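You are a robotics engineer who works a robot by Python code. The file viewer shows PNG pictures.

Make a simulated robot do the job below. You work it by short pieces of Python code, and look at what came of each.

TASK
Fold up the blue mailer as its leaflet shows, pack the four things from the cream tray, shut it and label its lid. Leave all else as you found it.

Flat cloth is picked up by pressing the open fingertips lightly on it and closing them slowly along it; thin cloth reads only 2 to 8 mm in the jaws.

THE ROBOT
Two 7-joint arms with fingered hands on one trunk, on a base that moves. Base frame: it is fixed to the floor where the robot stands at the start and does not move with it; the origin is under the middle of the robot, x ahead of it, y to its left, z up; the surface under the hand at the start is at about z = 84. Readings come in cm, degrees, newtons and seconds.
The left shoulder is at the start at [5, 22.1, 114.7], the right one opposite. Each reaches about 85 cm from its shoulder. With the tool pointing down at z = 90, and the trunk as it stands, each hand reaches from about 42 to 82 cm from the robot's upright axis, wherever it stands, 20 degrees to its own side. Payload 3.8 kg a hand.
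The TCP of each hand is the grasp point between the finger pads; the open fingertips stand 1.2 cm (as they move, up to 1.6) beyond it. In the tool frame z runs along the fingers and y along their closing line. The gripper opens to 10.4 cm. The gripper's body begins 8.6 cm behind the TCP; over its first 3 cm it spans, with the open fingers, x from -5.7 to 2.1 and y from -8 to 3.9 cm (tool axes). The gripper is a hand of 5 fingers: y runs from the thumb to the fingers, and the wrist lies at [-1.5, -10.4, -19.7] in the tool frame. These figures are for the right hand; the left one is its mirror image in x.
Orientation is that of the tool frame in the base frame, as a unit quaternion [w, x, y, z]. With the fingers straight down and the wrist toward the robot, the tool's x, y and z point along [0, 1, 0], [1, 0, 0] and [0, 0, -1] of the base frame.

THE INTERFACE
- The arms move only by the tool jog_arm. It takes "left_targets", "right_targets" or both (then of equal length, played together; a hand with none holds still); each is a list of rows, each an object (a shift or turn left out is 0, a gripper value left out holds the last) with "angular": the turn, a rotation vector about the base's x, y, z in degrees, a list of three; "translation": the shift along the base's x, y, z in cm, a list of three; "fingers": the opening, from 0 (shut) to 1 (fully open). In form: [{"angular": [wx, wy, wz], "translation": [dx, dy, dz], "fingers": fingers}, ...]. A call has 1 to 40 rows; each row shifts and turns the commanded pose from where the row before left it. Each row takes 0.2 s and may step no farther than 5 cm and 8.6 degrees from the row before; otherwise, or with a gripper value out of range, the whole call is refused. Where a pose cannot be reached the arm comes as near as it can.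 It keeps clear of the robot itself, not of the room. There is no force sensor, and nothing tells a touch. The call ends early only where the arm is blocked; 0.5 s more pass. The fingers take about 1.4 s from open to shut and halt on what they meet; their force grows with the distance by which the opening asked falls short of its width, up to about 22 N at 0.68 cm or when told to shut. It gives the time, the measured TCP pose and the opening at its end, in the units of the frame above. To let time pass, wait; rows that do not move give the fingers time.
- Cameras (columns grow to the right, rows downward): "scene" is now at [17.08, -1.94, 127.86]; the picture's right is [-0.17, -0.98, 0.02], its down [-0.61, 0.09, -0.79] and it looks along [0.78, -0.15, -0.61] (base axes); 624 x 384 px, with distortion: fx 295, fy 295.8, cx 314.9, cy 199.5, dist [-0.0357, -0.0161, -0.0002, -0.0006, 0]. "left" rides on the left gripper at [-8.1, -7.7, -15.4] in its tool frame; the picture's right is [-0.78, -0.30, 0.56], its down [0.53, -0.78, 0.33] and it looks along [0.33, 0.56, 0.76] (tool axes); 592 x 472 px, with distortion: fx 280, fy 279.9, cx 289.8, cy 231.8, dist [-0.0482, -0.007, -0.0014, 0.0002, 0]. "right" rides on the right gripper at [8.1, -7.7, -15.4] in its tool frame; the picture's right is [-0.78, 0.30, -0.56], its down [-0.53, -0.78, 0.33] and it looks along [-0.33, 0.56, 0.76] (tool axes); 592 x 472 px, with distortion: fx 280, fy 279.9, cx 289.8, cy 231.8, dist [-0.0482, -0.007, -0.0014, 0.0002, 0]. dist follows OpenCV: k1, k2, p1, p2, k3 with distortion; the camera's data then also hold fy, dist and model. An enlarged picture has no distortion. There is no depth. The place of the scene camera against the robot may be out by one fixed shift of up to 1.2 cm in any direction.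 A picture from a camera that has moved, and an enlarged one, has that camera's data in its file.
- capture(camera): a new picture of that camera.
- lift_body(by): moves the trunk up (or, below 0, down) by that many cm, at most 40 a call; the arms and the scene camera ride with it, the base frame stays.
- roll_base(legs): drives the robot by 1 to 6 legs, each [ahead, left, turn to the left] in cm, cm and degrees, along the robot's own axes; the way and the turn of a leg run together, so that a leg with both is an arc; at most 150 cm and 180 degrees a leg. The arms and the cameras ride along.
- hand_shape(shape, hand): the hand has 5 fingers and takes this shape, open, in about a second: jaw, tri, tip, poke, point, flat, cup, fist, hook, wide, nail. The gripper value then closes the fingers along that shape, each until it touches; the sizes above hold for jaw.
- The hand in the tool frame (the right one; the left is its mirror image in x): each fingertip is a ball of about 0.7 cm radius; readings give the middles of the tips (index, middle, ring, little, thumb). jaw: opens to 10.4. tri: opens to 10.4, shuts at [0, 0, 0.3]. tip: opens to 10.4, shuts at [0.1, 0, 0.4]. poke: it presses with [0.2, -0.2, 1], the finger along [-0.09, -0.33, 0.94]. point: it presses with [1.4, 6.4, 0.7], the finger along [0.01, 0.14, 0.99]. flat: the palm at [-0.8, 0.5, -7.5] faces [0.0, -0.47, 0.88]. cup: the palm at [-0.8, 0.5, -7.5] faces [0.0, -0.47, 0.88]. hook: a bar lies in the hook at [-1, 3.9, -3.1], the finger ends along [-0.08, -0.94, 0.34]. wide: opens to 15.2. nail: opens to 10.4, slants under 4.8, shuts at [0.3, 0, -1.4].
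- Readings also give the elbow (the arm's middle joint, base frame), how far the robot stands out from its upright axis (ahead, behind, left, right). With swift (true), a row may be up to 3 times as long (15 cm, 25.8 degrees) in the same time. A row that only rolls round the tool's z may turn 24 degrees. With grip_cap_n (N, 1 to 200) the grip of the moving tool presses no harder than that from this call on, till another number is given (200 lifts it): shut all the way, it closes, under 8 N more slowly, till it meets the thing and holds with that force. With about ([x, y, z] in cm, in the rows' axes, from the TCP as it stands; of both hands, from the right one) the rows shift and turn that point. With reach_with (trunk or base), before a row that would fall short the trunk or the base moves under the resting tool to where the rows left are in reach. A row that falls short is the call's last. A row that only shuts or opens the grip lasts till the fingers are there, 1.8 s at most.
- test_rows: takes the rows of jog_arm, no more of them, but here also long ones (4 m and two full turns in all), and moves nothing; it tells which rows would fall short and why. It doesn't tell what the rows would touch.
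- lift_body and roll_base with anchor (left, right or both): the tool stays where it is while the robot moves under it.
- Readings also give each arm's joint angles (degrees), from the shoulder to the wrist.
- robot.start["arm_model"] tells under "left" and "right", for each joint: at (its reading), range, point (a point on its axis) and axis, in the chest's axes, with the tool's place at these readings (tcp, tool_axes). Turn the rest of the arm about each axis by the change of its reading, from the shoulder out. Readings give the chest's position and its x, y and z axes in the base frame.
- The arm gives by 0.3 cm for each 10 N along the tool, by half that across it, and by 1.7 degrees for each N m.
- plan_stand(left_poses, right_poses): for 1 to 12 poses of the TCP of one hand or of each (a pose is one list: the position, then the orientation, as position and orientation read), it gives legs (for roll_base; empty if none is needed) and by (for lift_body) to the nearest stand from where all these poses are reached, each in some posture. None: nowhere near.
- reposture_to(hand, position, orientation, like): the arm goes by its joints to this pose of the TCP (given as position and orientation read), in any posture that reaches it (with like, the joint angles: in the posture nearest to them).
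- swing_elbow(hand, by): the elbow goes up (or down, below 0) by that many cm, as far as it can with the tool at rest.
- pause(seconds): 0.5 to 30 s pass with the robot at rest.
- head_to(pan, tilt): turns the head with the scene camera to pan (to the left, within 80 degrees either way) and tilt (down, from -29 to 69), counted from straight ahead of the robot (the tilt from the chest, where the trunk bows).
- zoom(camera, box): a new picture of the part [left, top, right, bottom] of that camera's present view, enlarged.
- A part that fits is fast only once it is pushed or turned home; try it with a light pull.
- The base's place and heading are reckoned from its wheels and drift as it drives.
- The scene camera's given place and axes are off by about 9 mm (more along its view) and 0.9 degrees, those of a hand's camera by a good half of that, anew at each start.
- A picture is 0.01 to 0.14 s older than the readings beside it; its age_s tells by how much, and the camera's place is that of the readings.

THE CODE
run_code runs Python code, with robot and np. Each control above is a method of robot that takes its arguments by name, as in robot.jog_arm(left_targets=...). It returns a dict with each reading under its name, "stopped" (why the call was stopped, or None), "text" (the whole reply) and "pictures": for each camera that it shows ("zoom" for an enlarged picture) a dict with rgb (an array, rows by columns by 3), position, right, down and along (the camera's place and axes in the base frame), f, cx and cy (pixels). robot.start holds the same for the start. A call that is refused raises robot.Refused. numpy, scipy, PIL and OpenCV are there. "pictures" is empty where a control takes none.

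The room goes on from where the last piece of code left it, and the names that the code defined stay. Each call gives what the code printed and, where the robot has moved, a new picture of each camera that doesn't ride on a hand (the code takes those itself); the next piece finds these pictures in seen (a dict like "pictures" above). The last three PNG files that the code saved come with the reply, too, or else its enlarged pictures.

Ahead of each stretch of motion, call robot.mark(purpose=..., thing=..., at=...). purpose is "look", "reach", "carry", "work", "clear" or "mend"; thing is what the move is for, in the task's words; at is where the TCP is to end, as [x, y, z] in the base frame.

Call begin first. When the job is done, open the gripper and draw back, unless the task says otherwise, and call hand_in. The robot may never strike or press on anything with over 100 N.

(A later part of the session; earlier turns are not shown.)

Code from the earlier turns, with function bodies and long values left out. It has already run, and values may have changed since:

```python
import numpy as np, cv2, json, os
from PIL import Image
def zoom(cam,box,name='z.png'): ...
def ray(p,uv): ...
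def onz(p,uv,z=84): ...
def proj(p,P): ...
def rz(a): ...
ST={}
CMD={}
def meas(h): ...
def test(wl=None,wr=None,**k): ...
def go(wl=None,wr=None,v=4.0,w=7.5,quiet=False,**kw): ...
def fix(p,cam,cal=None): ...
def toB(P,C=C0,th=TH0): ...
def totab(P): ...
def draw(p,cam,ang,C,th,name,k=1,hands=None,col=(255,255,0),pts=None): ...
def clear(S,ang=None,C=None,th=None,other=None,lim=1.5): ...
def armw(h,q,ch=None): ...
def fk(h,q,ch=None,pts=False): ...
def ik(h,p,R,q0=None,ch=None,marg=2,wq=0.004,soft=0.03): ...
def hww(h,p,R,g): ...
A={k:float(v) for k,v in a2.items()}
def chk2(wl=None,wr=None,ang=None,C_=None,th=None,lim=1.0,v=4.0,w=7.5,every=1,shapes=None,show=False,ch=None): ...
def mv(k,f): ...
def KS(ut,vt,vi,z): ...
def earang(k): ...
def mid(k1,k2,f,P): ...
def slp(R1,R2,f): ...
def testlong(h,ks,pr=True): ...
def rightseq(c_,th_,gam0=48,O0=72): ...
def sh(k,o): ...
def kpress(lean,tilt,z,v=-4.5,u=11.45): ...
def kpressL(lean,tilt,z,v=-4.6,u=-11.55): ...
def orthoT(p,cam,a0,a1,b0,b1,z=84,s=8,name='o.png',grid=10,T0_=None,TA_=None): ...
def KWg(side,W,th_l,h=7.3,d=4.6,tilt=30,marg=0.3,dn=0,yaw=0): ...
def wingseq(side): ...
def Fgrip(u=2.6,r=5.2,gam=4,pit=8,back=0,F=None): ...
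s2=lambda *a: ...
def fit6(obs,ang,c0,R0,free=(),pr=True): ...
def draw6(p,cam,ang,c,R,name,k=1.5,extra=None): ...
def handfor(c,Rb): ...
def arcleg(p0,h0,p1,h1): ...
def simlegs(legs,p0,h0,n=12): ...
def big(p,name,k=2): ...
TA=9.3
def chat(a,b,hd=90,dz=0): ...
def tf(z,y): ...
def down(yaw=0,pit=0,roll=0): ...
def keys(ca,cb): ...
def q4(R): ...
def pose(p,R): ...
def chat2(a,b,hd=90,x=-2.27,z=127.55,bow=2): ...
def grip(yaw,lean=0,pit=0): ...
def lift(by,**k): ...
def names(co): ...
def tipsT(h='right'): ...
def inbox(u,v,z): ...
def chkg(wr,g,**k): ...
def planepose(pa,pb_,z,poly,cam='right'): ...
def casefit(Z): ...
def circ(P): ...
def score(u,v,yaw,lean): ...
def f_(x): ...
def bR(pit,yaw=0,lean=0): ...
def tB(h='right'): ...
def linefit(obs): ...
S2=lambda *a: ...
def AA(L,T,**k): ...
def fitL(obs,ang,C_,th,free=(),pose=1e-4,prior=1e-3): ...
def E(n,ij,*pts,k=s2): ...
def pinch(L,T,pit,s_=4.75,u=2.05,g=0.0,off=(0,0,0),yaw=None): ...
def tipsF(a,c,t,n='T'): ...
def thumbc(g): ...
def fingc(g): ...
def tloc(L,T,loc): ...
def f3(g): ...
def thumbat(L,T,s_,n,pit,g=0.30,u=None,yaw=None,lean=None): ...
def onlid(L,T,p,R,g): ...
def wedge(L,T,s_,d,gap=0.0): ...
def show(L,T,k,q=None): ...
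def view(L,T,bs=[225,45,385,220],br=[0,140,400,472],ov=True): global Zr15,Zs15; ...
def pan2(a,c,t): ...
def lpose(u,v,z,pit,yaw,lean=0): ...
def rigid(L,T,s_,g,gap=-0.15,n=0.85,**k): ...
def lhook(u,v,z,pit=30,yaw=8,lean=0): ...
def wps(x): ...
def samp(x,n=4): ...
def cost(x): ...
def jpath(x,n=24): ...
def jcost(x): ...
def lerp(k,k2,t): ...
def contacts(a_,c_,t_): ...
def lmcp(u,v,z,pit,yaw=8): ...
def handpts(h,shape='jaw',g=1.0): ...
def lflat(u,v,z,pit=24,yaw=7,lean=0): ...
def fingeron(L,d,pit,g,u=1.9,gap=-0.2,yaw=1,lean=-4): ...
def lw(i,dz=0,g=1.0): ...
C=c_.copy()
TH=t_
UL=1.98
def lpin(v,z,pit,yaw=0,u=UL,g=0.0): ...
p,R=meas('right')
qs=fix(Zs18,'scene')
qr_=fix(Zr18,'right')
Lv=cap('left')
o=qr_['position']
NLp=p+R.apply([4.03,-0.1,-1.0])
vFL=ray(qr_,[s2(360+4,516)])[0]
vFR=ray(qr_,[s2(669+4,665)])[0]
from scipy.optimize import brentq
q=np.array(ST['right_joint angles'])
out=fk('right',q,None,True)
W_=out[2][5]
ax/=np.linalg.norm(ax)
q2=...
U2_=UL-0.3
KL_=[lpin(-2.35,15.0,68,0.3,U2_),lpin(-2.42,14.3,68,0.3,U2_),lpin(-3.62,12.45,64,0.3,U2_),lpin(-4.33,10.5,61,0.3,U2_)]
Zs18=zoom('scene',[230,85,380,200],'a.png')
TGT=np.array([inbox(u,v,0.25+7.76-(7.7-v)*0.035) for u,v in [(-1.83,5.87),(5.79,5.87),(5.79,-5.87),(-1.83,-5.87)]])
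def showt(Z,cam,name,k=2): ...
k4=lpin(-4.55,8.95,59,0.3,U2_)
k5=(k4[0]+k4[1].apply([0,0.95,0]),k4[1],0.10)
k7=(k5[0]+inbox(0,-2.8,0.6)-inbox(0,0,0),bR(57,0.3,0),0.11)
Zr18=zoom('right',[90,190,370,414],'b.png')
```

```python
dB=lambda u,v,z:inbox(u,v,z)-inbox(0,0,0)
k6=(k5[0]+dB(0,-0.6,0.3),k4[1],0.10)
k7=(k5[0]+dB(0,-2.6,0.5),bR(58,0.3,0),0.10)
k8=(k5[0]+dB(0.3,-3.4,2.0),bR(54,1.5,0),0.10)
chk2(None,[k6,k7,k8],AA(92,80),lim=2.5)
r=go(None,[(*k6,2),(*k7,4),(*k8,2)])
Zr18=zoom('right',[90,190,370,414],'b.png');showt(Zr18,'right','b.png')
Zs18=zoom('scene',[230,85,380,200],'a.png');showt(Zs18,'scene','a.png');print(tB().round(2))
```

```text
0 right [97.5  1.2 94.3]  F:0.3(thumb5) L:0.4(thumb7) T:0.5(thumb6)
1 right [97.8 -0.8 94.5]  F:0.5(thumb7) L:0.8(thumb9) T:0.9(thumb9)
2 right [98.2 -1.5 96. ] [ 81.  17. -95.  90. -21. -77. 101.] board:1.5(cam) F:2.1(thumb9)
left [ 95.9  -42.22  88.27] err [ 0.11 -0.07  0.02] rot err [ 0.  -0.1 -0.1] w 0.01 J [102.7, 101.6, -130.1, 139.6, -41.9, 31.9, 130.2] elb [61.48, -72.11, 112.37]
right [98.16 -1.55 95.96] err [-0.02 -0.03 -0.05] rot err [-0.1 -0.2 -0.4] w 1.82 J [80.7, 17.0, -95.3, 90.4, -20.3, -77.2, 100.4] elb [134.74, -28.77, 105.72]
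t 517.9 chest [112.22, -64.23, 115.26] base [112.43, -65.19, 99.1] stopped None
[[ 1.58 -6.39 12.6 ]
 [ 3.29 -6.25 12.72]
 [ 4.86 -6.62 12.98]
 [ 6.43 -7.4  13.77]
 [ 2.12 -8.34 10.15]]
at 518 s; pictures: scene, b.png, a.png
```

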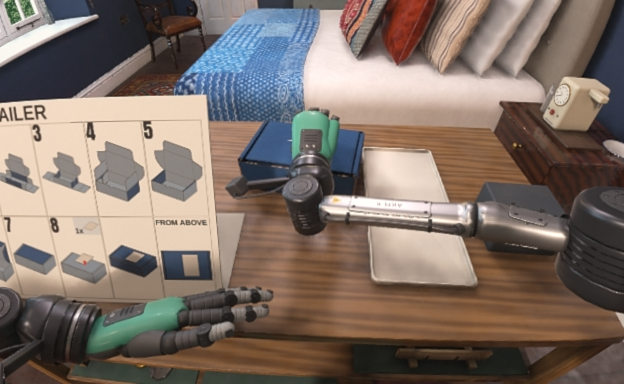

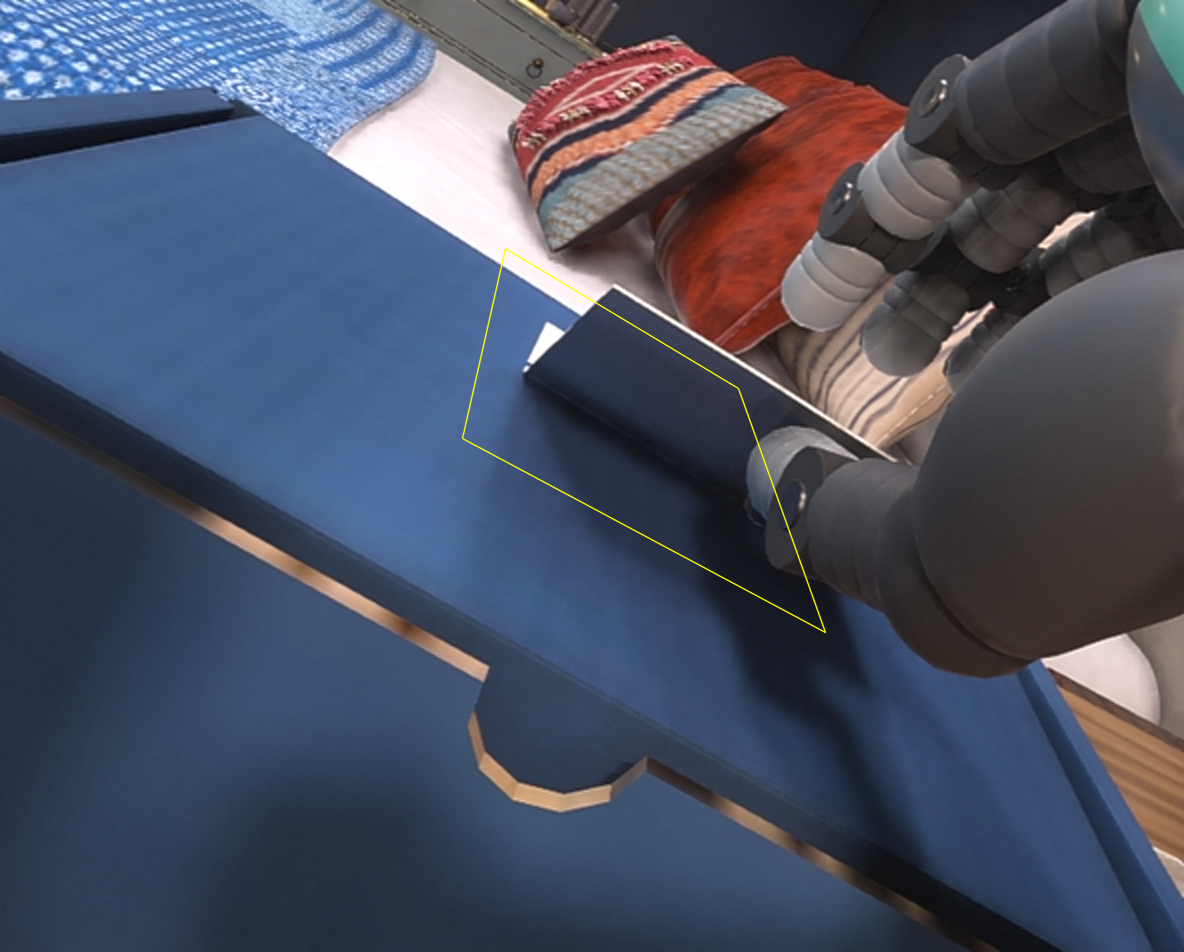

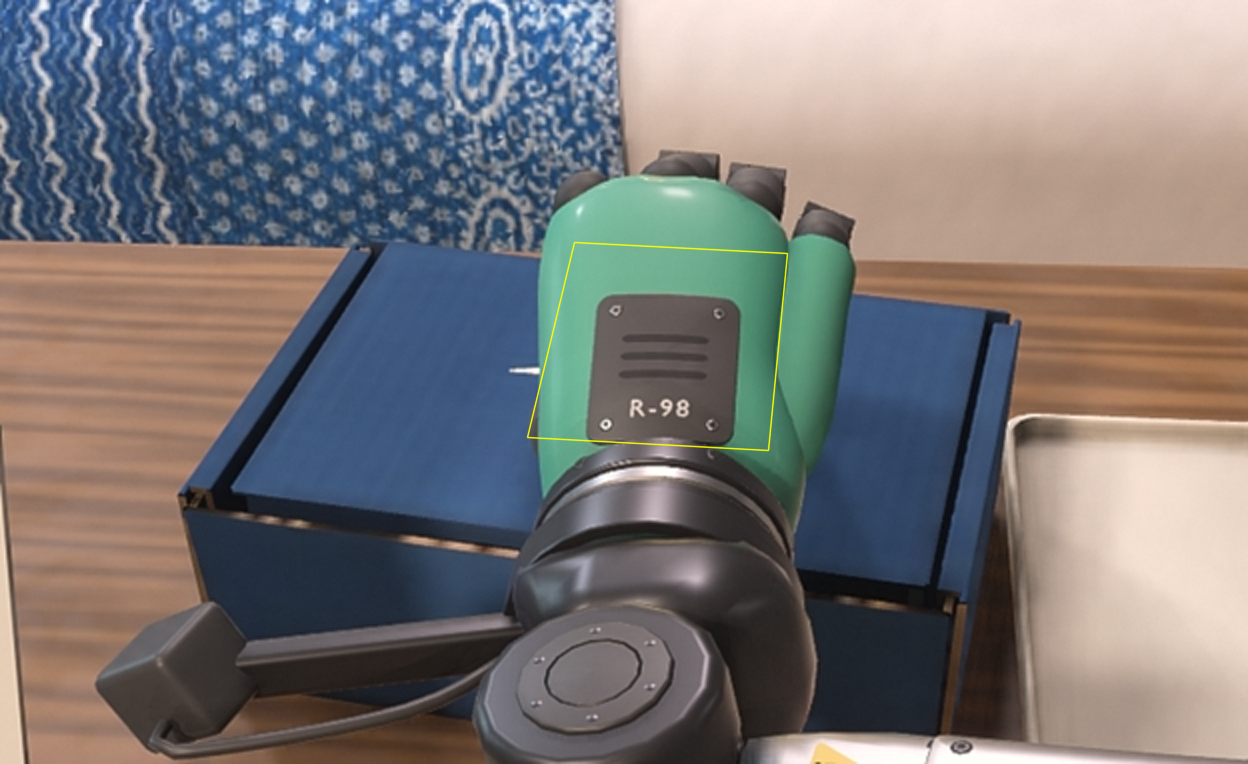

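```python
obs=[('scene',Zs18,E('Fo',2,(180,497))+E('Fo',6,(966,603))+E('Lo',3,(233,490))+E('Lo',2,(930,587))+E('Lo',(0,1),(420,246),(950,306))+E('Fo',(0,1),(330,698))),
('right',Zr18,E('Lo',(0,3),(50,157),(200,128))+E('Lo',(0,1),(320,150),(560,300))+E('Ko',(0,1),(100,420),(800,800))+E('Fo',(2,3),(100,466),(400,631)))]
C_old,TH_old=C.copy(),TH
a_,c_,t_=fitL(obs,AA(92,80),C,TH,('L','F','B'))
C=c_.copy();TH=t_;A.update(B=a_['B'],F=a_['F']);LB=a_['L']+a_['B']-90
TGT=np.array([inbox(u,v,0.25+7.76-(7.7-v)*0.035) for u,v in [(-1.83,5.87),(5.79,5.87),(5.79,-5.87),(-1.83,-5.87)]])
print(tB().round(2));print('back right corner',totab(inbox(12.05,8.05,0)).round(1),'front left',totab(inbox(-12.05,-8.05,0)).round(1))
qr_=fix(Zr18,'right');print('label lift-off (left edge)',toB(onz(qr_,[s2(525+4,372)],84.25+7.5),C,TH).round(2),'far left',toB(onz(qr_,[s2(548+4,323)],84.25+7.7),C,TH).round(2))
draw(Zs18,'scene',AA(LB,80),C,TH,'a.png',k=2);showt(Zr18,'right','b.png')
Zt_=zoom('scene',[335,125,400,200],'c.png');big(Zt_,'c.png')
```

```text
C [[ 67.84 -24.27   0.25]] th -0.4 {'L': 88.9, 'F': 86.8, 'B': 93.4} Labs 92.3 res [ 0.4  0.2 -0.2  0.2 -0.   0.   0.3  0.  -0.   0.   0.   0.2  0.2 -0.2 -0.1 -0.   0.1 -0.2 -0.1]
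[[ 0.62 -2.66 12.6 ]
 [ 2.31 -2.31 12.72]
 [ 3.91 -2.47 12.98]
 [ 5.57 -3.05 13.77]
 [ 1.41 -4.53 10.15]]
back right corner [[ 81.1 -18.4   0. ]] front left [[ 54.6 -30.2   0. ]]
label lift-off (left edge) [[-2.31  1.66  7.5 ]] far left [[-2.34  5.1   7.7 ]]
at 518 s; pictures: a.png, b.png, c.png
```

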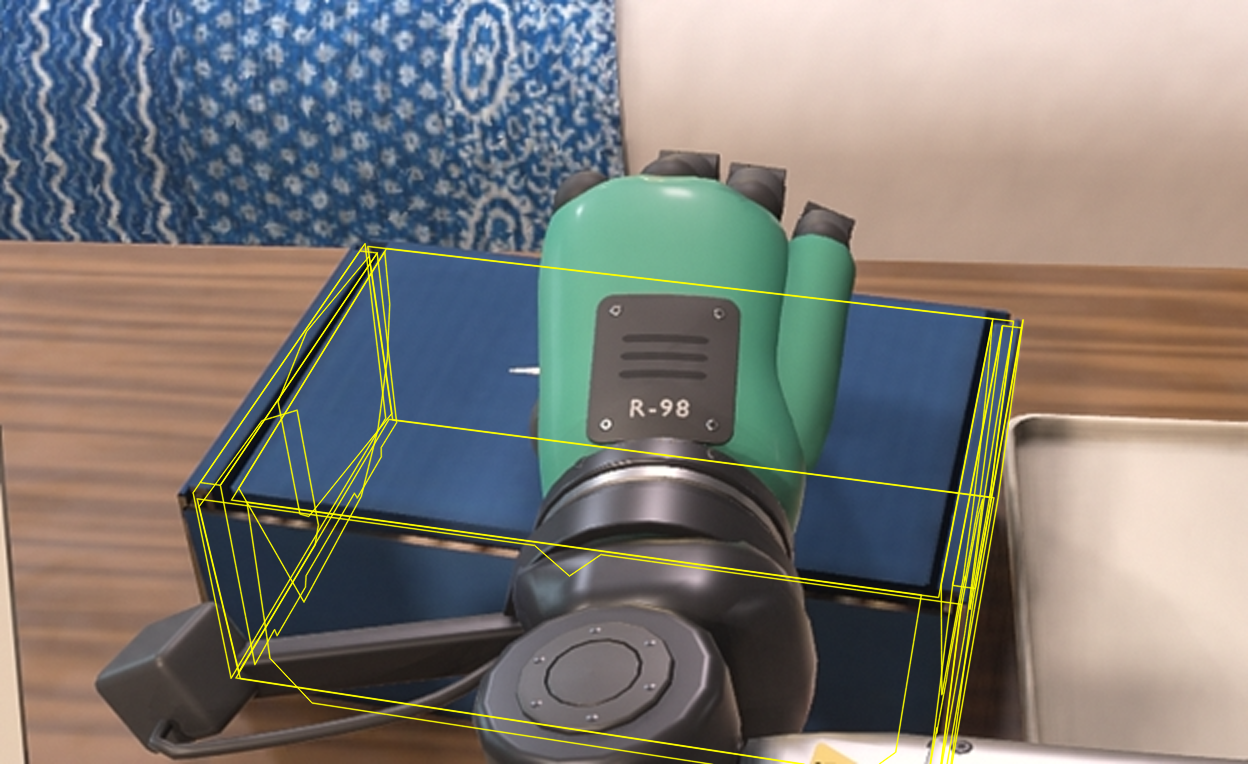

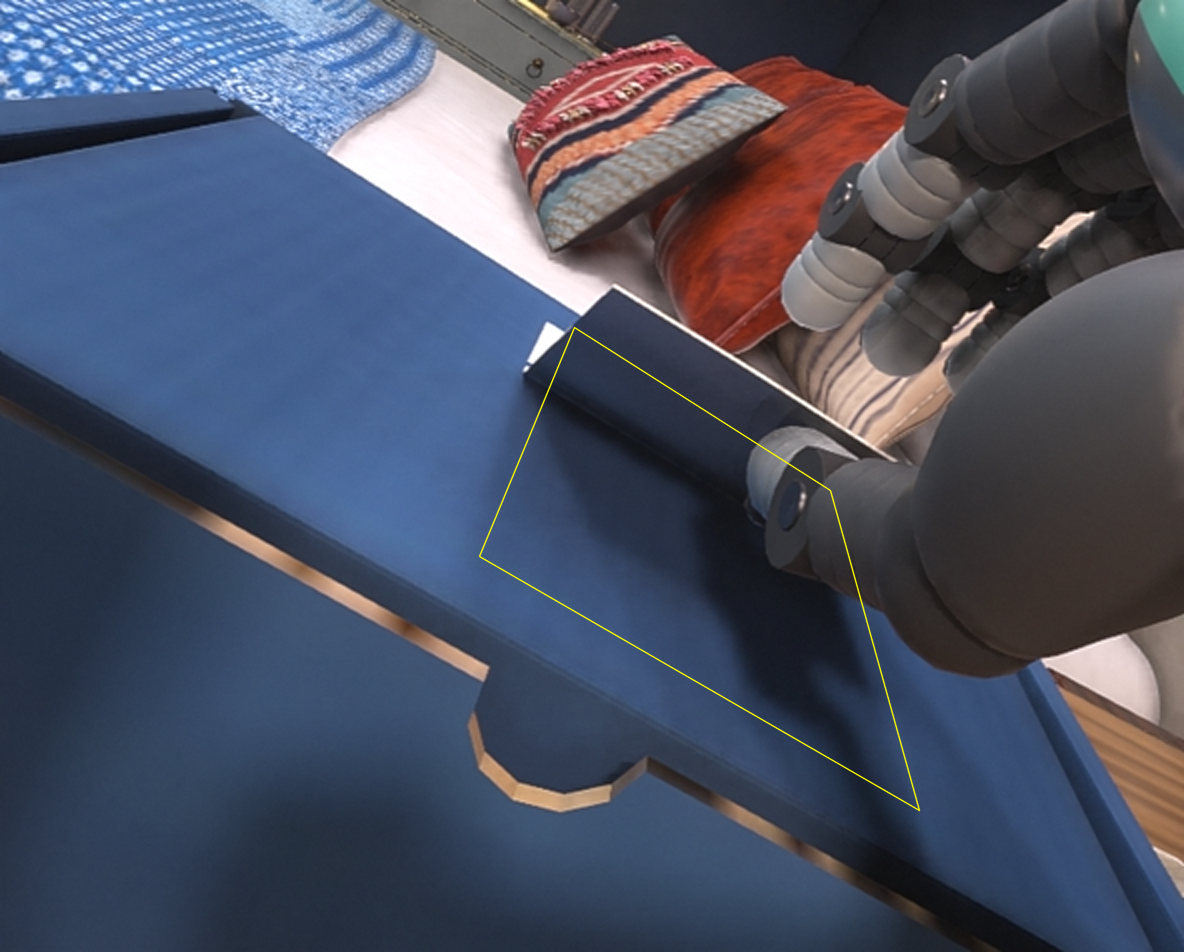

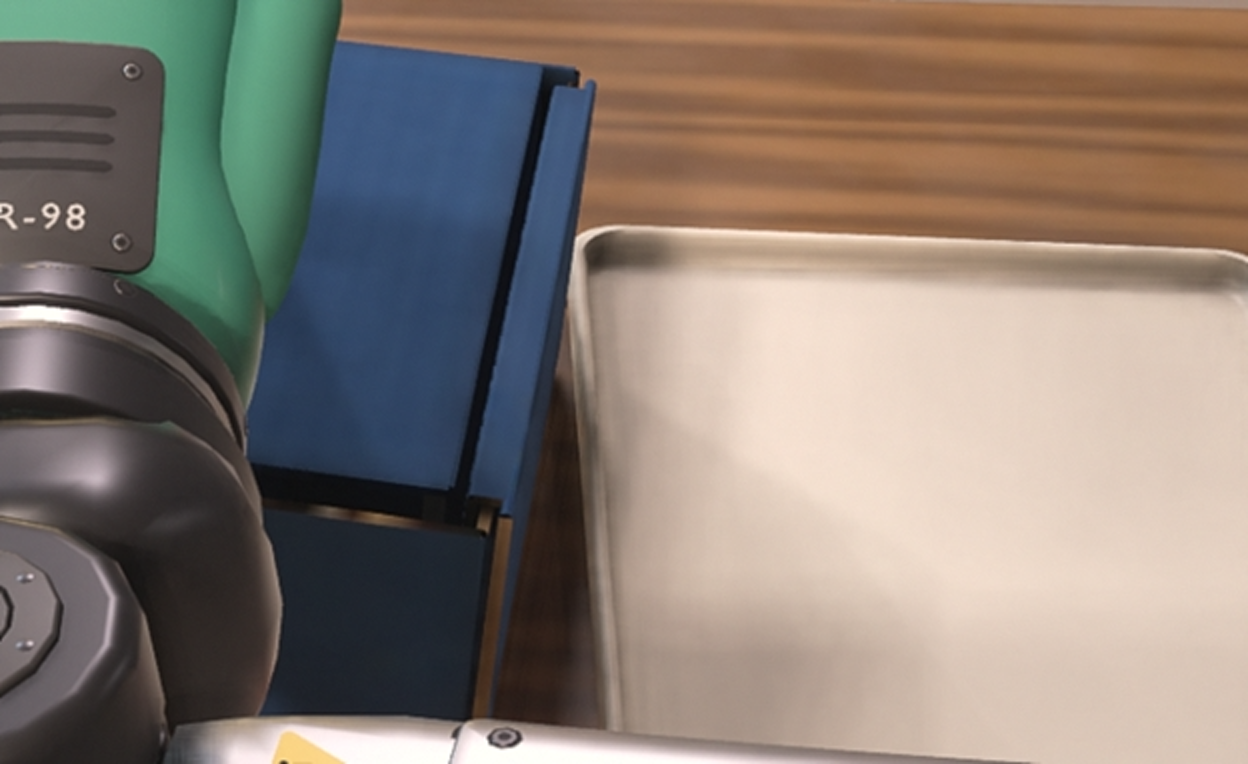

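```python
def thp(u,v,z,pit,g,yaw,lean=0):
    R=bR(pit,yaw,lean);return (inbox(u,v,z+0.25)-R.apply(thumbc(g)+[0.05,-0.08,0]),R,g)
p,R=meas('right');print('yaw now',np.degrees(np.arctan2(*(rz(-TH).apply(R.apply([-1,0,0])))[[1,0]])).round(1))
KP_=[thp(1.45,-4.8,9.55,41,0.14,9),thp(1.5,-5.0,8.85,23,0.19,9,-1),thp(1.5,-5.0,8.6,8,0.2,7,-3),thp(1.5,-5.0,8.45,-5,0.2,5,-4)]
for k in KP_: print(toB(k[0]+k[1].apply(f3(k[2])),C,TH).round(2).tolist())
def fp(u,v,z,pit,g,yaw,lean=-4):
    R=bR(pit,yaw,lean);return (inbox(u,v,z+0.25)-R.apply(fingc(g)),R,g)
fc=toB(KP_[-1][0]+KP_[-1][1].apply(fingc(0.2)),C,TH)[0];print(fc)
KO_=fp(*fc,-6,0.42,5)
print('thumb after',toB(KO_[0]+KO_[1].apply(thumbc(0.42)),C,TH).round(2))
chk2(None,KP_+[KO_],AA(92.3,80),lim=2.5)
rt=test(None,KP_+[KO_])
```

```text
yaw now 8.4
[[0.47, -2.09, 11.83], [2.18, -1.85, 11.86], [3.8, -1.77, 12.12]]
[[0.33, -1.05, 10.45], [2.03, -0.78, 10.46], [3.64, -0.6, 10.74]]
[[0.41, -0.59, 9.13], [2.11, -0.37, 9.08], [3.74, -0.17, 9.31]]
[[0.56, -0.55, 7.96], [2.27, -0.41, 7.88], [3.9, -0.21, 8.07]]
[ 1.43 -0.48  7.92]
thumb after [[ 1.83 -8.21  8.87]]
0 right [98.2 -1.5 95.6]  board:1.3(cam) F:2.3(thumb6) L:1.9(thumb9) T:2.5(thumb6)
1 right [98.1 -1.4 95.2]  board:1.3(cam) F:2.2(thumb6) L:1.5(thumb9) T:2.4(thumb6)
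2 right [98.1 -1.3 94.9]  board:1.5(cam) F:2.2(thumb6) L:1.3(thumb9) T:2.4(thumb7)
3 right [98.1 -1.1 94.6]  board:2.0(cam) F:2.3(thumb6) L:1.0(thumb9) T:2.3(thumb7)
4 right [98.1 -0.9 94.2]  F:2.4(thumb7) L:0.8(thumb9) T:2.2(thumb8)
5 right [98.1 -0.8 94. ]  F:2.4(thumb7) L:0.7(thumb9) T:2.2(thumb8)
6 right [98.1 -0.7 93.7]  F:2.5(thumb7) L:0.6(thumb9) T:2.2(thumb8)
7 right [98.1 -0.6 93.4]  L:0.6(thumb9) T:2.2(thumb9)
8 right [98.2 -0.6 93.1]  L:0.2(mid9) T:2.2(thumb9)
9 right [98.2 -0.5 92.8]  L:-0.4(mid9) T:2.2(thumb9)
10 right [98.3 -2.2 93. ] [ 87.   7. -73.  62.  49. -78.  60.] F:0.6(thumb9) L:-0.4(mid9) T:1.2(thumb9)
11 rows: every row is in reach
right fingertips at the last pose, as now bent (base frame): [[97.6, -0.8, 92.4], [99.3, -0.6, 92.3], [100.9, -0.5, 92.6], [102.6, 0.0, 93.6], [98.5, -4.0, 92.9]]
at 518 s; pictures: scene
```

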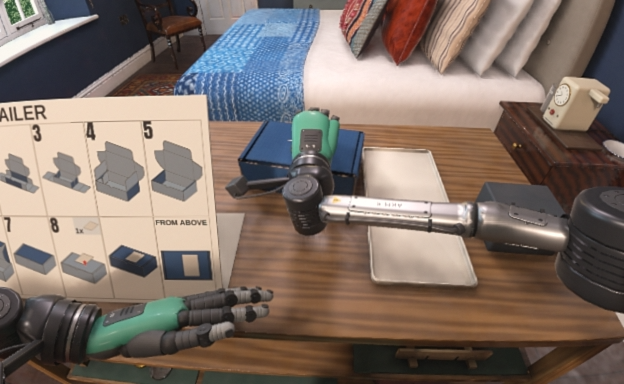

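```python
KP_=[thp(1.45,-4.65,9.85,48,0.12,11),thp(1.45,-4.8,9.5,39,0.14,11),thp(1.5,-5.0,8.85,23,0.19,10,-1),thp(1.5,-5.0,8.6,8,0.2,7,-3),thp(1.5,-5.0,8.45,-5,0.2,5,-4)]
chk2(None,KP_,None,lim=0.0);
for k in KP_[:3]: print(clear(hww('right',*k),None,lim=5))
robot.mark(purpose='work',thing='label, pressing it onto the lid',at=[float(x) for x in KP_[-1][0]])
r=go(None,[(*KP_[0],1),(*KP_[1],2),(*KP_[2],3),(*KP_[3],3),(*KP_[4],3)])
Zr18=zoom('right',[90,190,370,414],'b.png');showt(Zr18,'right','b.png')
Zs18=zoom('scene',[230,95,380,210],'a.png');showt(Zs18,'scene','a.png');print(tB().round(2))
```

```text
10 right [98.2 -0.5 92.8] [ 88.   5. -75.  57.  49. -75.  58.] 
board:1.6(cam)
board:1.6(cam)
board:2.6(cam)
left [ 95.88 -42.29  88.27] err [ 0.09 -0.14  0.02] rot err [ 0.  -0.1 -0.1] w 0.01 J [102.7, 101.6, -130.2, 139.6, -41.9, 31.9, 130.1] elb [61.48, -72.11, 112.37]
right [98.2  -0.59 92.96] err [-0.01 -0.07  0.2 ] rot err [-0.1 -0.  -0.1] w 3.09 J [88.4, 5.1, -74.8, 57.3, 49.7, -75.4, 58.0] elb [128.26, -27.98, 110.2]
t 520.7 chest [112.24, -64.24, 115.14] base [112.42, -65.19, 99.1] stopped None
[[ 0.6  -0.63  8.16]
 [ 2.29 -0.48  8.14]
 [ 3.83 -0.23  8.32]
 [ 5.49  0.15  9.38]
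 [ 1.61 -5.22  8.61]]
at 521 s; pictures: scene, b.png, a.png
```

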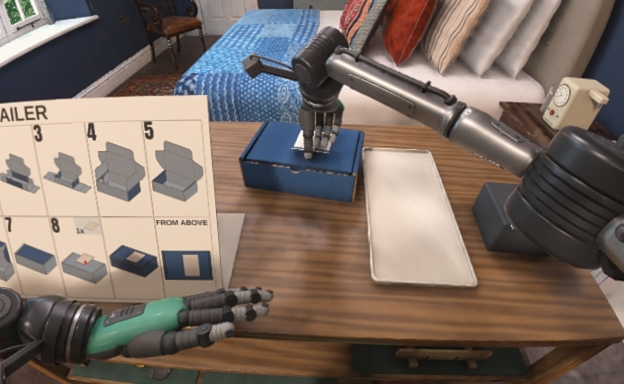

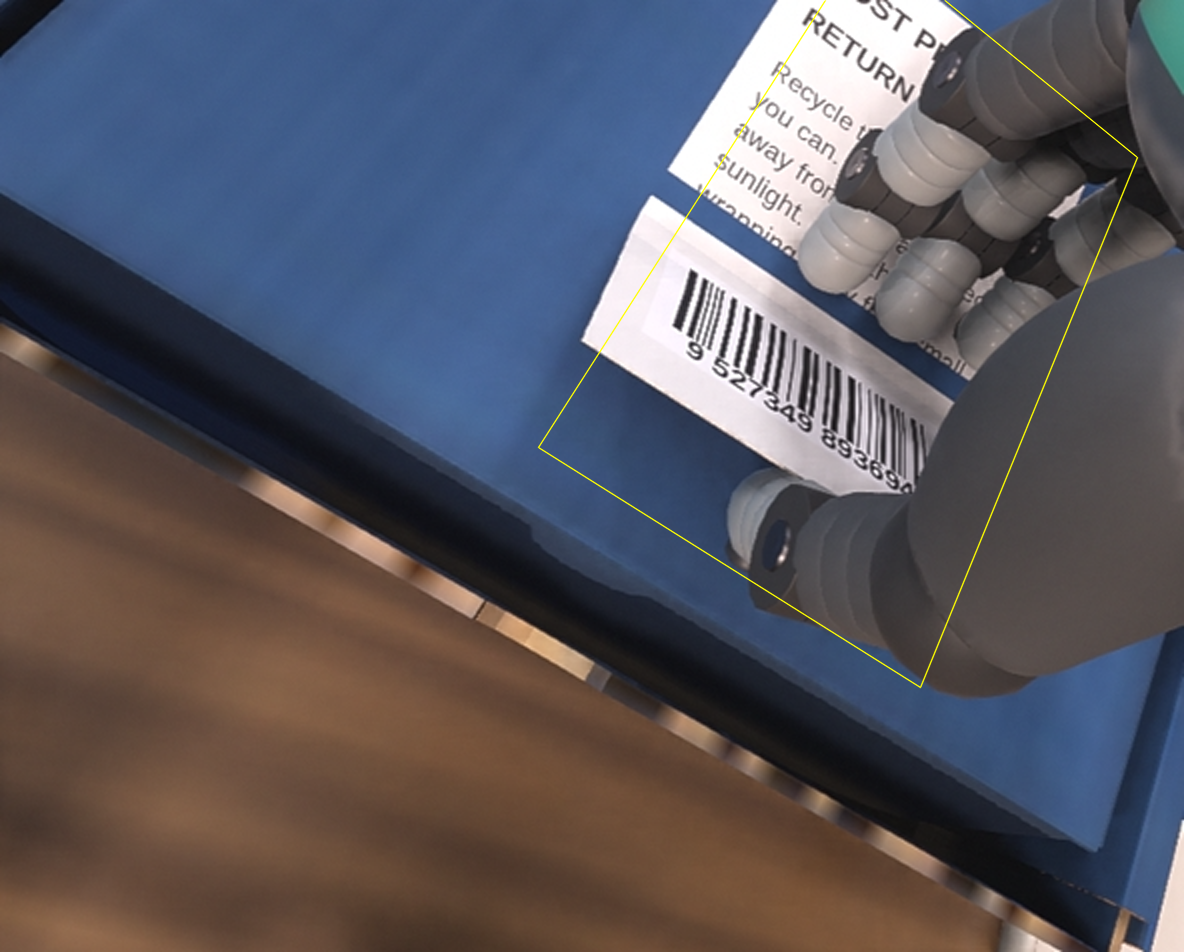

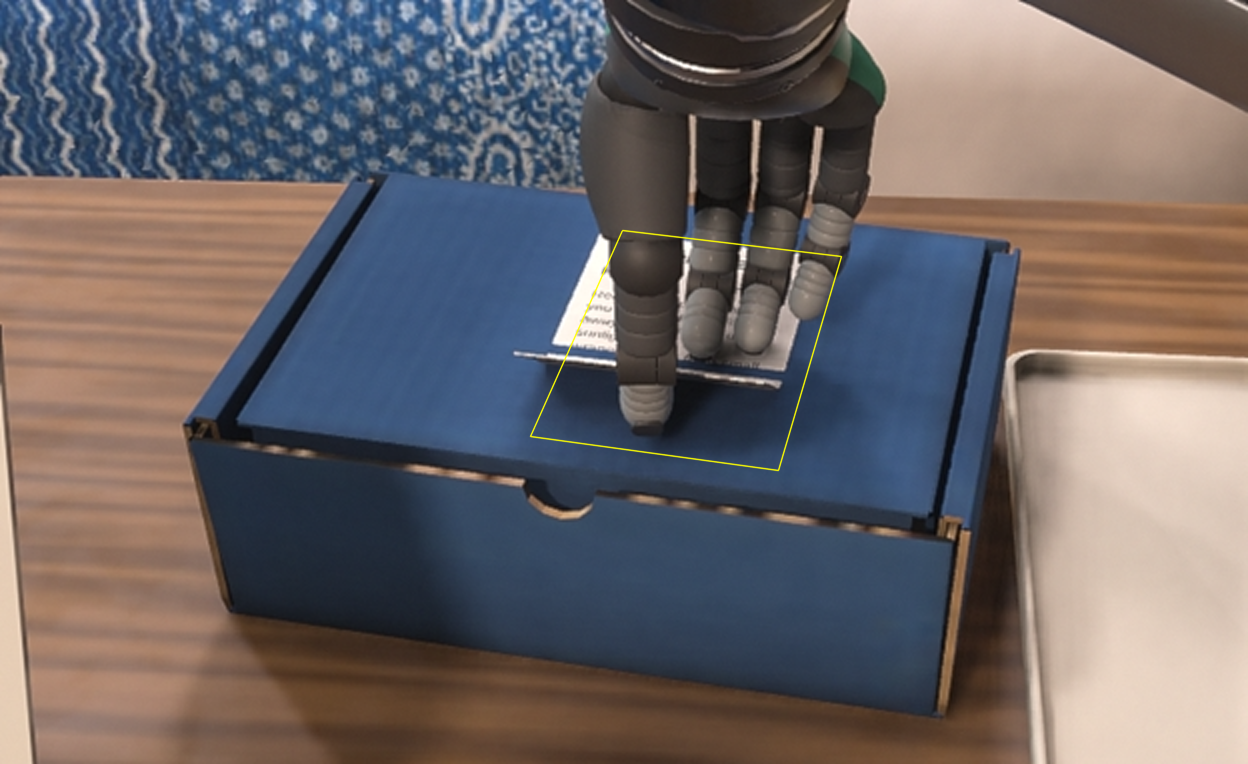

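```python
KO1=fp(fc[0],fc[1],fc[2]-0.05,-5,0.31,5);KO_=fp(fc[0],fc[1],fc[2]-0.05,-5,0.42,5)
robot.mark(purpose='work',thing='label, peeling the thumb off it',at=[float(x) for x in KO_[0]])
r=go(None,[(*KO1,3),(*KO_,3)])
Zr18=zoom('right',[90,160,400,410],'b.png');showt(Zr18,'right','b.png')
Zs18=zoom('scene',[230,95,380,210],'a.png');showt(Zs18,'scene','a.png');print(tB().round(2))
```

```text
left [ 95.86 -42.29  88.38] err [ 0.07 -0.14  0.13] rot err [ 0.  -0.1 -0.1] w 0.01 J [102.7, 101.6, -130.2, 139.6, -41.9, 31.9, 130.1] elb [61.48, -72.11, 112.37]
right [98.3  -2.29 93.11] err [-0.04 -0.11  0.26] rot err [ 0.2 -0.  -0.1] w 6.53 J [87.7, 7.6, -74.9, 63.9, 48.7, -77.9, 61.3] elb [129.79, -28.01, 110.17]
t 522.4 chest [112.23, -64.4, 115.22] base [112.42, -65.19, 99.1] stopped None
[[ 0.41 -0.73  8.24]
 [ 2.26 -0.01  8.1 ]
 [ 4.   -0.34  8.31]
 [ 5.38  0.08  9.44]
 [ 1.97 -8.43  8.91]]
at 522 s; pictures: scene, b.png, a.png
```

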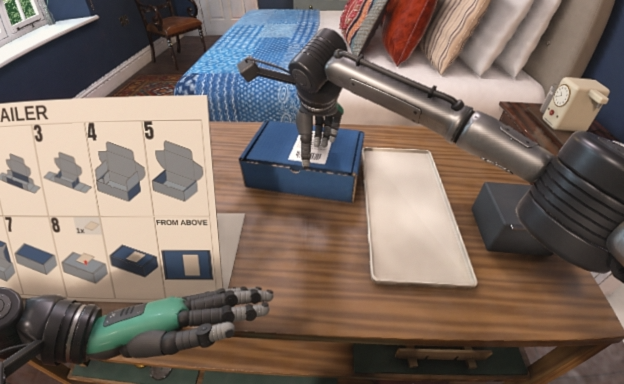

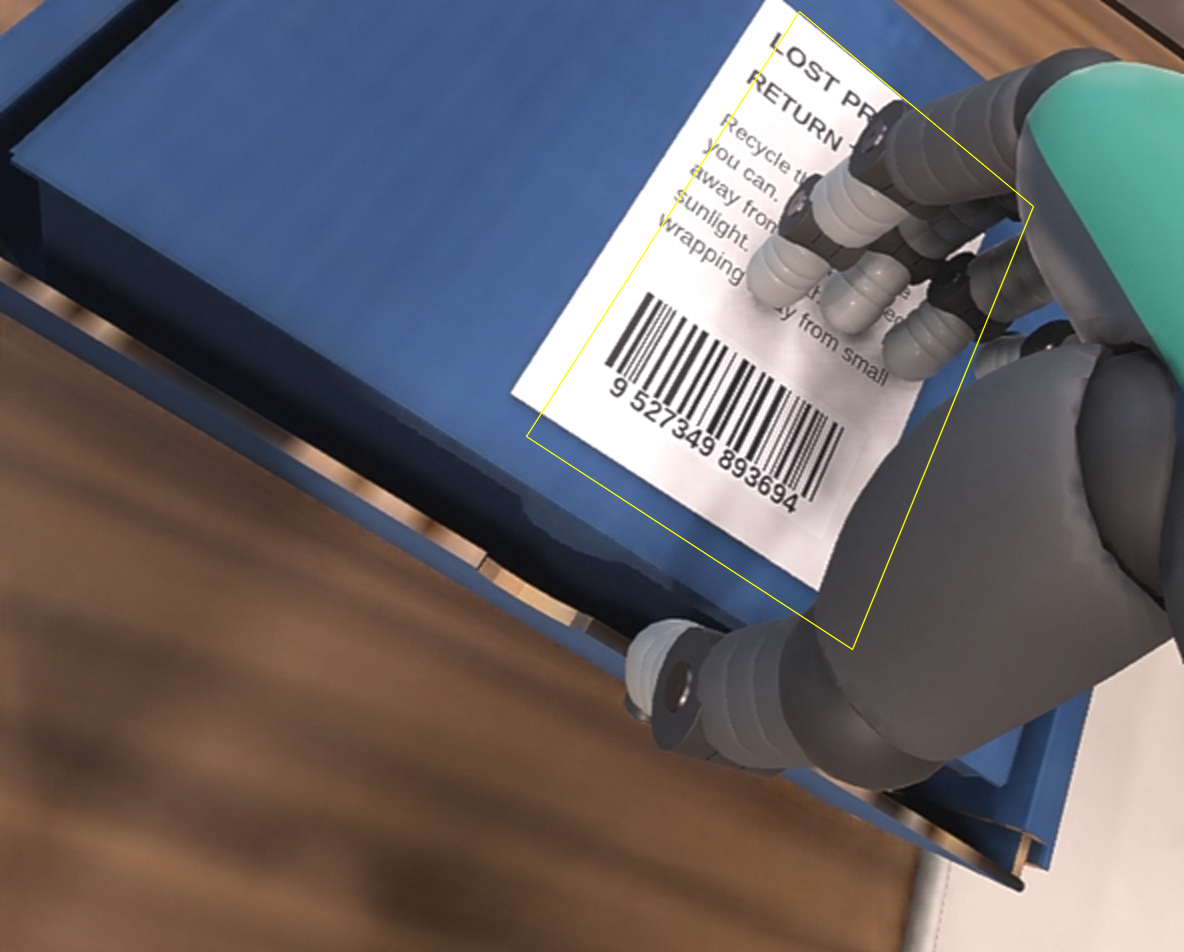

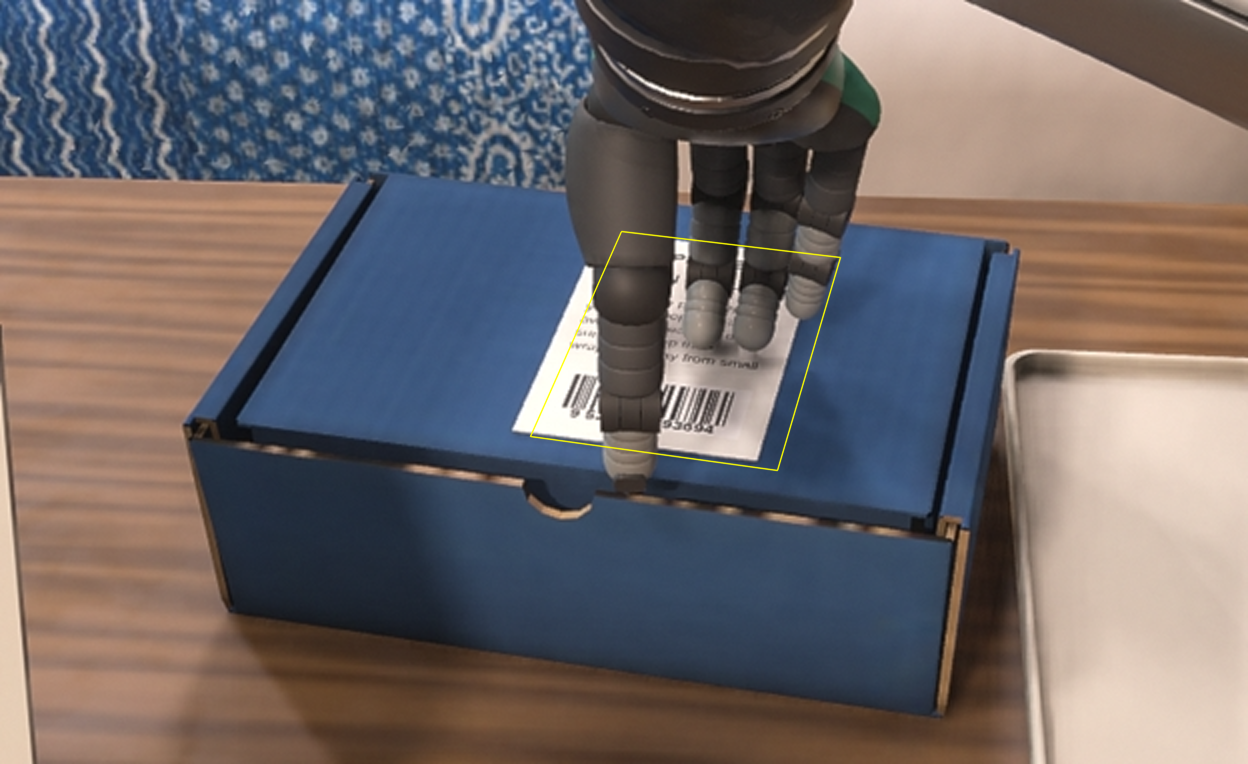

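```python
obs=[('scene',Zs18,E('Fo',2,(185,428))+E('Fo',6,(970,532))+E('Fo',1,(230,611))+E('Fo',0,(943,716))+E('Lo',3,(238,425))+E('Lo',2,(930,517))+E('Lo',(0,1),(420,178),(950,235))),
('right',Zr18,E('Lo',3,(13,157))+E('Lo',2,(1003,785))+E('Lo',(0,3),(100,82))+E('Lo',(0,1),(900,12),(970,72))+E('Fo',6,(1022,888))+E('Fo',(2,3),(100,333),(400,520)))]
a_,c_,t_=fitL(obs,AA(92,80),C,TH,('L','F','B'))
C=c_.copy();TH=t_;A.update(B=a_['B'],F=a_['F']);LB=a_['L']+a_['B']-90
zl=lambda v:8.13-0.7+0.037*(v+0.5)
qr_=fix(Zr18,'right');qs=fix(Zs18,'scene')
for nm,q_,u,v in [('r NL',qr_,(511,394),-5.5),('r NR',qr_,(817,591),-5.5),('r left edge far',qr_,(764,0),6),('r far edge',qr_,(880,82),6),('s NL',qs,(513,431),-5.5),('s NR',qs,(758,459),-5.5),('r lidL',qr_,(13,157),-7),('r lidR',qr_,(1003,785),-7),('s lidL',qs,(238,425),-7),('s lidR',qs,(930,517),-7)]:
    print(nm,toB(onz(q_,[s2(*u)],84.25+zl(v)),C,TH).round(2))
print(tB().round(2))
```

```text
C [[ 67.64 -23.91   0.25]] th -0.1 {'L': 94.6, 'F': 87.4, 'B': 89.9} Labs 94.5 res [ 0.2  0.1 -0.4  0.   0.2  0.1 -0.4 -0.  -0.   0.   0.1  0.  -0.2 -0.2 -0.2  0.1 -0.   0.1  0.1 -0.2 -0.2  0.2  0.1 -0.  -0.1]
r NL [[-2.23 -5.68  7.25]]
r NR [[ 4.86 -5.63  7.25]]
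r left edge far [[-2.36  5.15  7.67]]
r far edge [[1.02 5.48 7.67]]
s NL [[-2.18 -5.98  7.25]]
s NR [[ 5.35 -5.78  7.25]]
r lidL [[-10.57  -6.81   7.19]]
r lidR [[10.41 -6.87  7.19]]
s lidL [[-10.48  -7.41   7.19]]
s lidR [[10.71 -7.4   7.19]]
[[ 0.67 -1.05  8.24]
 [ 2.51 -0.35  8.1 ]
 [ 4.25 -0.69  8.31]
 [ 5.64 -0.28  9.44]
 [ 2.18 -8.76  8.91]]
at 522 s; pictures: none, as the robot has not moved
```

```python
zc=lambda v:8.13+0.04*(v+0.5)
G2_=0.42;taps=[(1.95,-4.8),(-0.65,-4.8),(-0.65,-1.2),(-0.65,2.0),(-0.65,4.8),(1.95,4.8),(1.95,2.0)]
WT=[(CMD['right'][0]+[0,0,1.3],CMD['right'][1],G2_,1)]
for u,v in taps:
    yw=8 if v<0 else 5
    WT+=[(*fp(u,v,zc(v)+0.9,-3,G2_,yw,-6.5),2),(*fp(u,v,zc(v)-0.38,-3,G2_,yw,-6.5),2),(None,None,None,1),(*fp(u,v,zc(v)+0.9,-3,G2_,yw,-6.5),1)]
q=None
for k in WT[2::4]:
    q,e1,e2=ik('right',k[0],k[1],q);print(toB(k[0]+k[1].apply(f3(G2_)),C,TH).round(1).tolist(),'th',toB(k[0]+k[1].apply(thumbc(G2_)),C,TH).round(1),q.round(0),round(e1,2),clear(np.vstack([hww('right',*k[:3]),armw('right',q)]),None,lim=4))
rt=test(None,WT)
```

```text
[[1.1, -4.9, 7.7], [2.8, -4.7, 7.5], [4.4, -4.4, 7.6]] th [[  2.8 -12.5   8.1]] [ 84.  15. -75.  80.  47. -78.  66.] 0.0 board:3.4(cam)
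[[-1.5, -4.9, 7.7], [0.2, -4.7, 7.5], [1.8, -4.4, 7.6]] th [[  0.2 -12.5   8.1]] [ 85.  10. -76.  75.  46. -77.  67.] 0.0 board:2.0(cam)
[[-1.5, -1.3, 7.8], [0.2, -1.1, 7.6], [1.8, -0.8, 7.8]] th [[ 0.2 -8.9  8.3]] [ 86.   7. -75.  64.  48. -73.  60.] 0.0 
[[-1.5, 1.9, 7.9], [0.2, 2.1, 7.8], [1.8, 2.3, 7.9]] th [[-0.2 -5.8  8.4]] [ 88.   1. -74.  51.  48. -70.  57.] 0.0 
[[-1.5, 4.7, 8.0], [0.2, 4.9, 7.9], [1.8, 5.1, 8.0]] th [[-0.2 -3.   8.5]] [ 90.  -6. -73.  35.  50. -65.  49.] 0.0 
[[1.1, 4.7, 8.0], [2.8, 4.9, 7.9], [4.4, 5.1, 8.0]] th [[ 2.4 -3.   8.5]] [ 89.   1. -73.  45.  50. -68.  51.] 0.0 
[[1.1, 1.9, 7.9], [2.8, 2.1, 7.8], [4.4, 2.3, 7.9]] th [[ 2.4 -5.8  8.4]] [ 87.   7. -74.  58.  48. -72.  58.] 0.0 
43 rows: every row is in reach
right fingertips at the last pose, as now bent (base frame): [[97.7, 4.3, 92.7], [99.4, 5.0, 92.6], [101.1, 4.7, 92.8], [102.6, 5.1, 93.8], [99.1, -3.4, 93.2]]
at 522 s; pictures: scene
```

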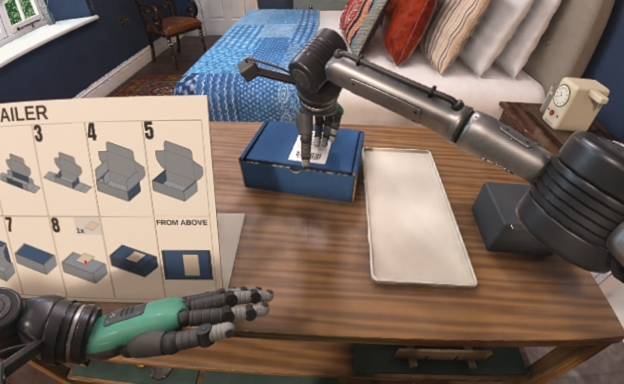

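```python
WT=[(CMD['right'][0]+[0,0,1.3],CMD['right'][1],G2_,1)]
for i,(u,v) in enumerate(taps):
    yw=[8,11,8,5,5,5,5][i]
    WT+=[(*fp(u,v,zc(v)+0.9,-3,G2_,yw,-6.5),2),(*fp(u,v,zc(v)-0.38,-3,G2_,yw,-6.5),2),(None,None,None,1),(*fp(u,v,zc(v)+0.9,-3,G2_,yw,-6.5),1)]
robot.mark(purpose='work',thing='label, pressing it onto the lid',at=[float(x) for x in WT[-3][0]])
r=go(None,WT[:4]);print(tB().round(2))
Zr18=zoom('right',[90,160,400,410],'b.png');big(Zr18,'b.png')
```

```text
left [ 95.85 -42.26  88.37] err [ 0.06 -0.11  0.12] rot err [-0.2 -0.  -0.2] w 0.01 J [102.7, 101.6, -130.2, 139.6, -41.9, 31.9, 130.1] elb [61.48, -72.11, 112.37]
right [98.93 -6.09 92.91] err [0.08 0.09 0.47] rot err [ 0.9 -0.   0. ] w 6.38 J [85.6, 16.0, -76.6, 81.1, 47.3, -77.5, 67.6] elb [134.13, -27.95, 109.16]
t 524.1 chest [112.22, -64.36, 115.2] base [112.43, -65.19, 99.1] stopped None
[[  1.16  -4.74   8.15]
 [  2.9   -4.71   8.1 ]
 [  4.63  -4.33   8.17]
 [  6.04  -3.89   9.26]
 [  3.04 -12.53   8.51]]
at 524 s; pictures: scene, b.png
```

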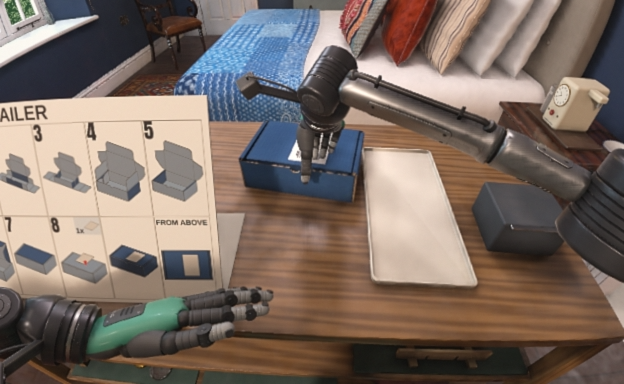

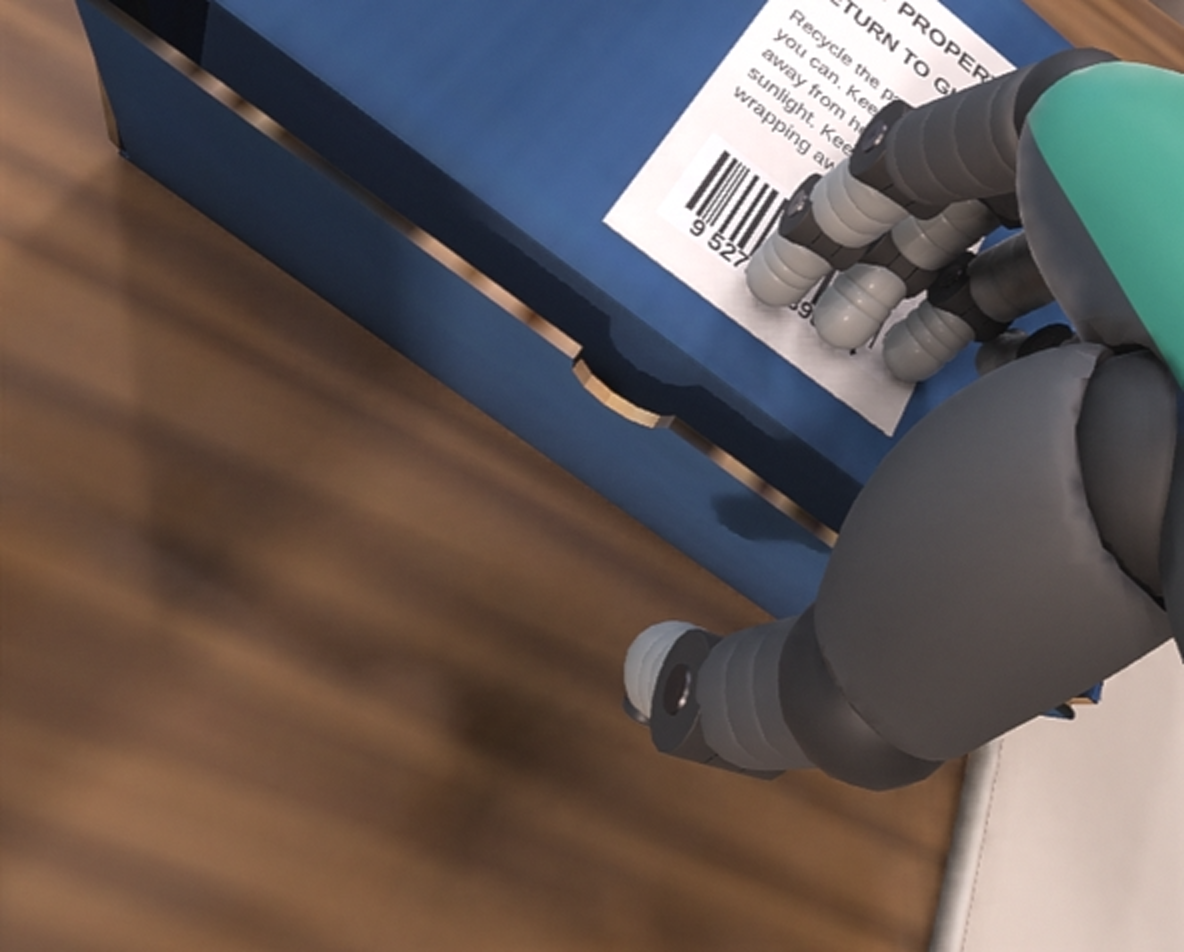

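```python
zc=lambda v:8.14+0.01*(v+0.5)
WT=[]
for i,(u,v) in enumerate(taps):
    yw=[8,11,8,5,5,5,5][i]
    WT+=[(*fp(u,v,zc(v)+0.9,-3,G2_,yw,-6.5),2),(*fp(u,v,zc(v)-0.42,-3,G2_,yw,-6.5),2),(None,None,None,1),(*fp(u,v,zc(v)+0.9,-3,G2_,yw,-6.5),1)]
r=go(None,WT[3:19]);print(tB().round(2))
Zr18=zoom('right',[90,160,400,410],'b.png');big(Zr18,'b.png')
```

```text
left [ 95.84 -42.27  88.37] err [ 0.05 -0.12  0.12] rot err [-0.2 -0.  -0.2] w 0.01 J [102.7, 101.5, -130.2, 139.6, -41.9, 31.9, 130.1] elb [61.48, -72.11, 112.37]
right [95.92  3.47 93.05] err [-0.14  0.06  0.42] rot err [ 0.7 -0.  -0.1] w 6.38 J [92.7, -4.1, -80.1, 37.5, 56.1, -64.1, 52.3] elb [123.96, -29.12, 112.06]
t 529.4 chest [112.21, -64.37, 115.22] base [112.42, -65.19, 99.1] stopped None
[[-1.66  4.87  8.28]
 [ 0.08  4.81  8.23]
 [ 1.83  5.1   8.3 ]
 [ 3.27  5.47  9.38]
 [-0.19 -3.    8.66]]
at 529 s; pictures: scene, b.png
```

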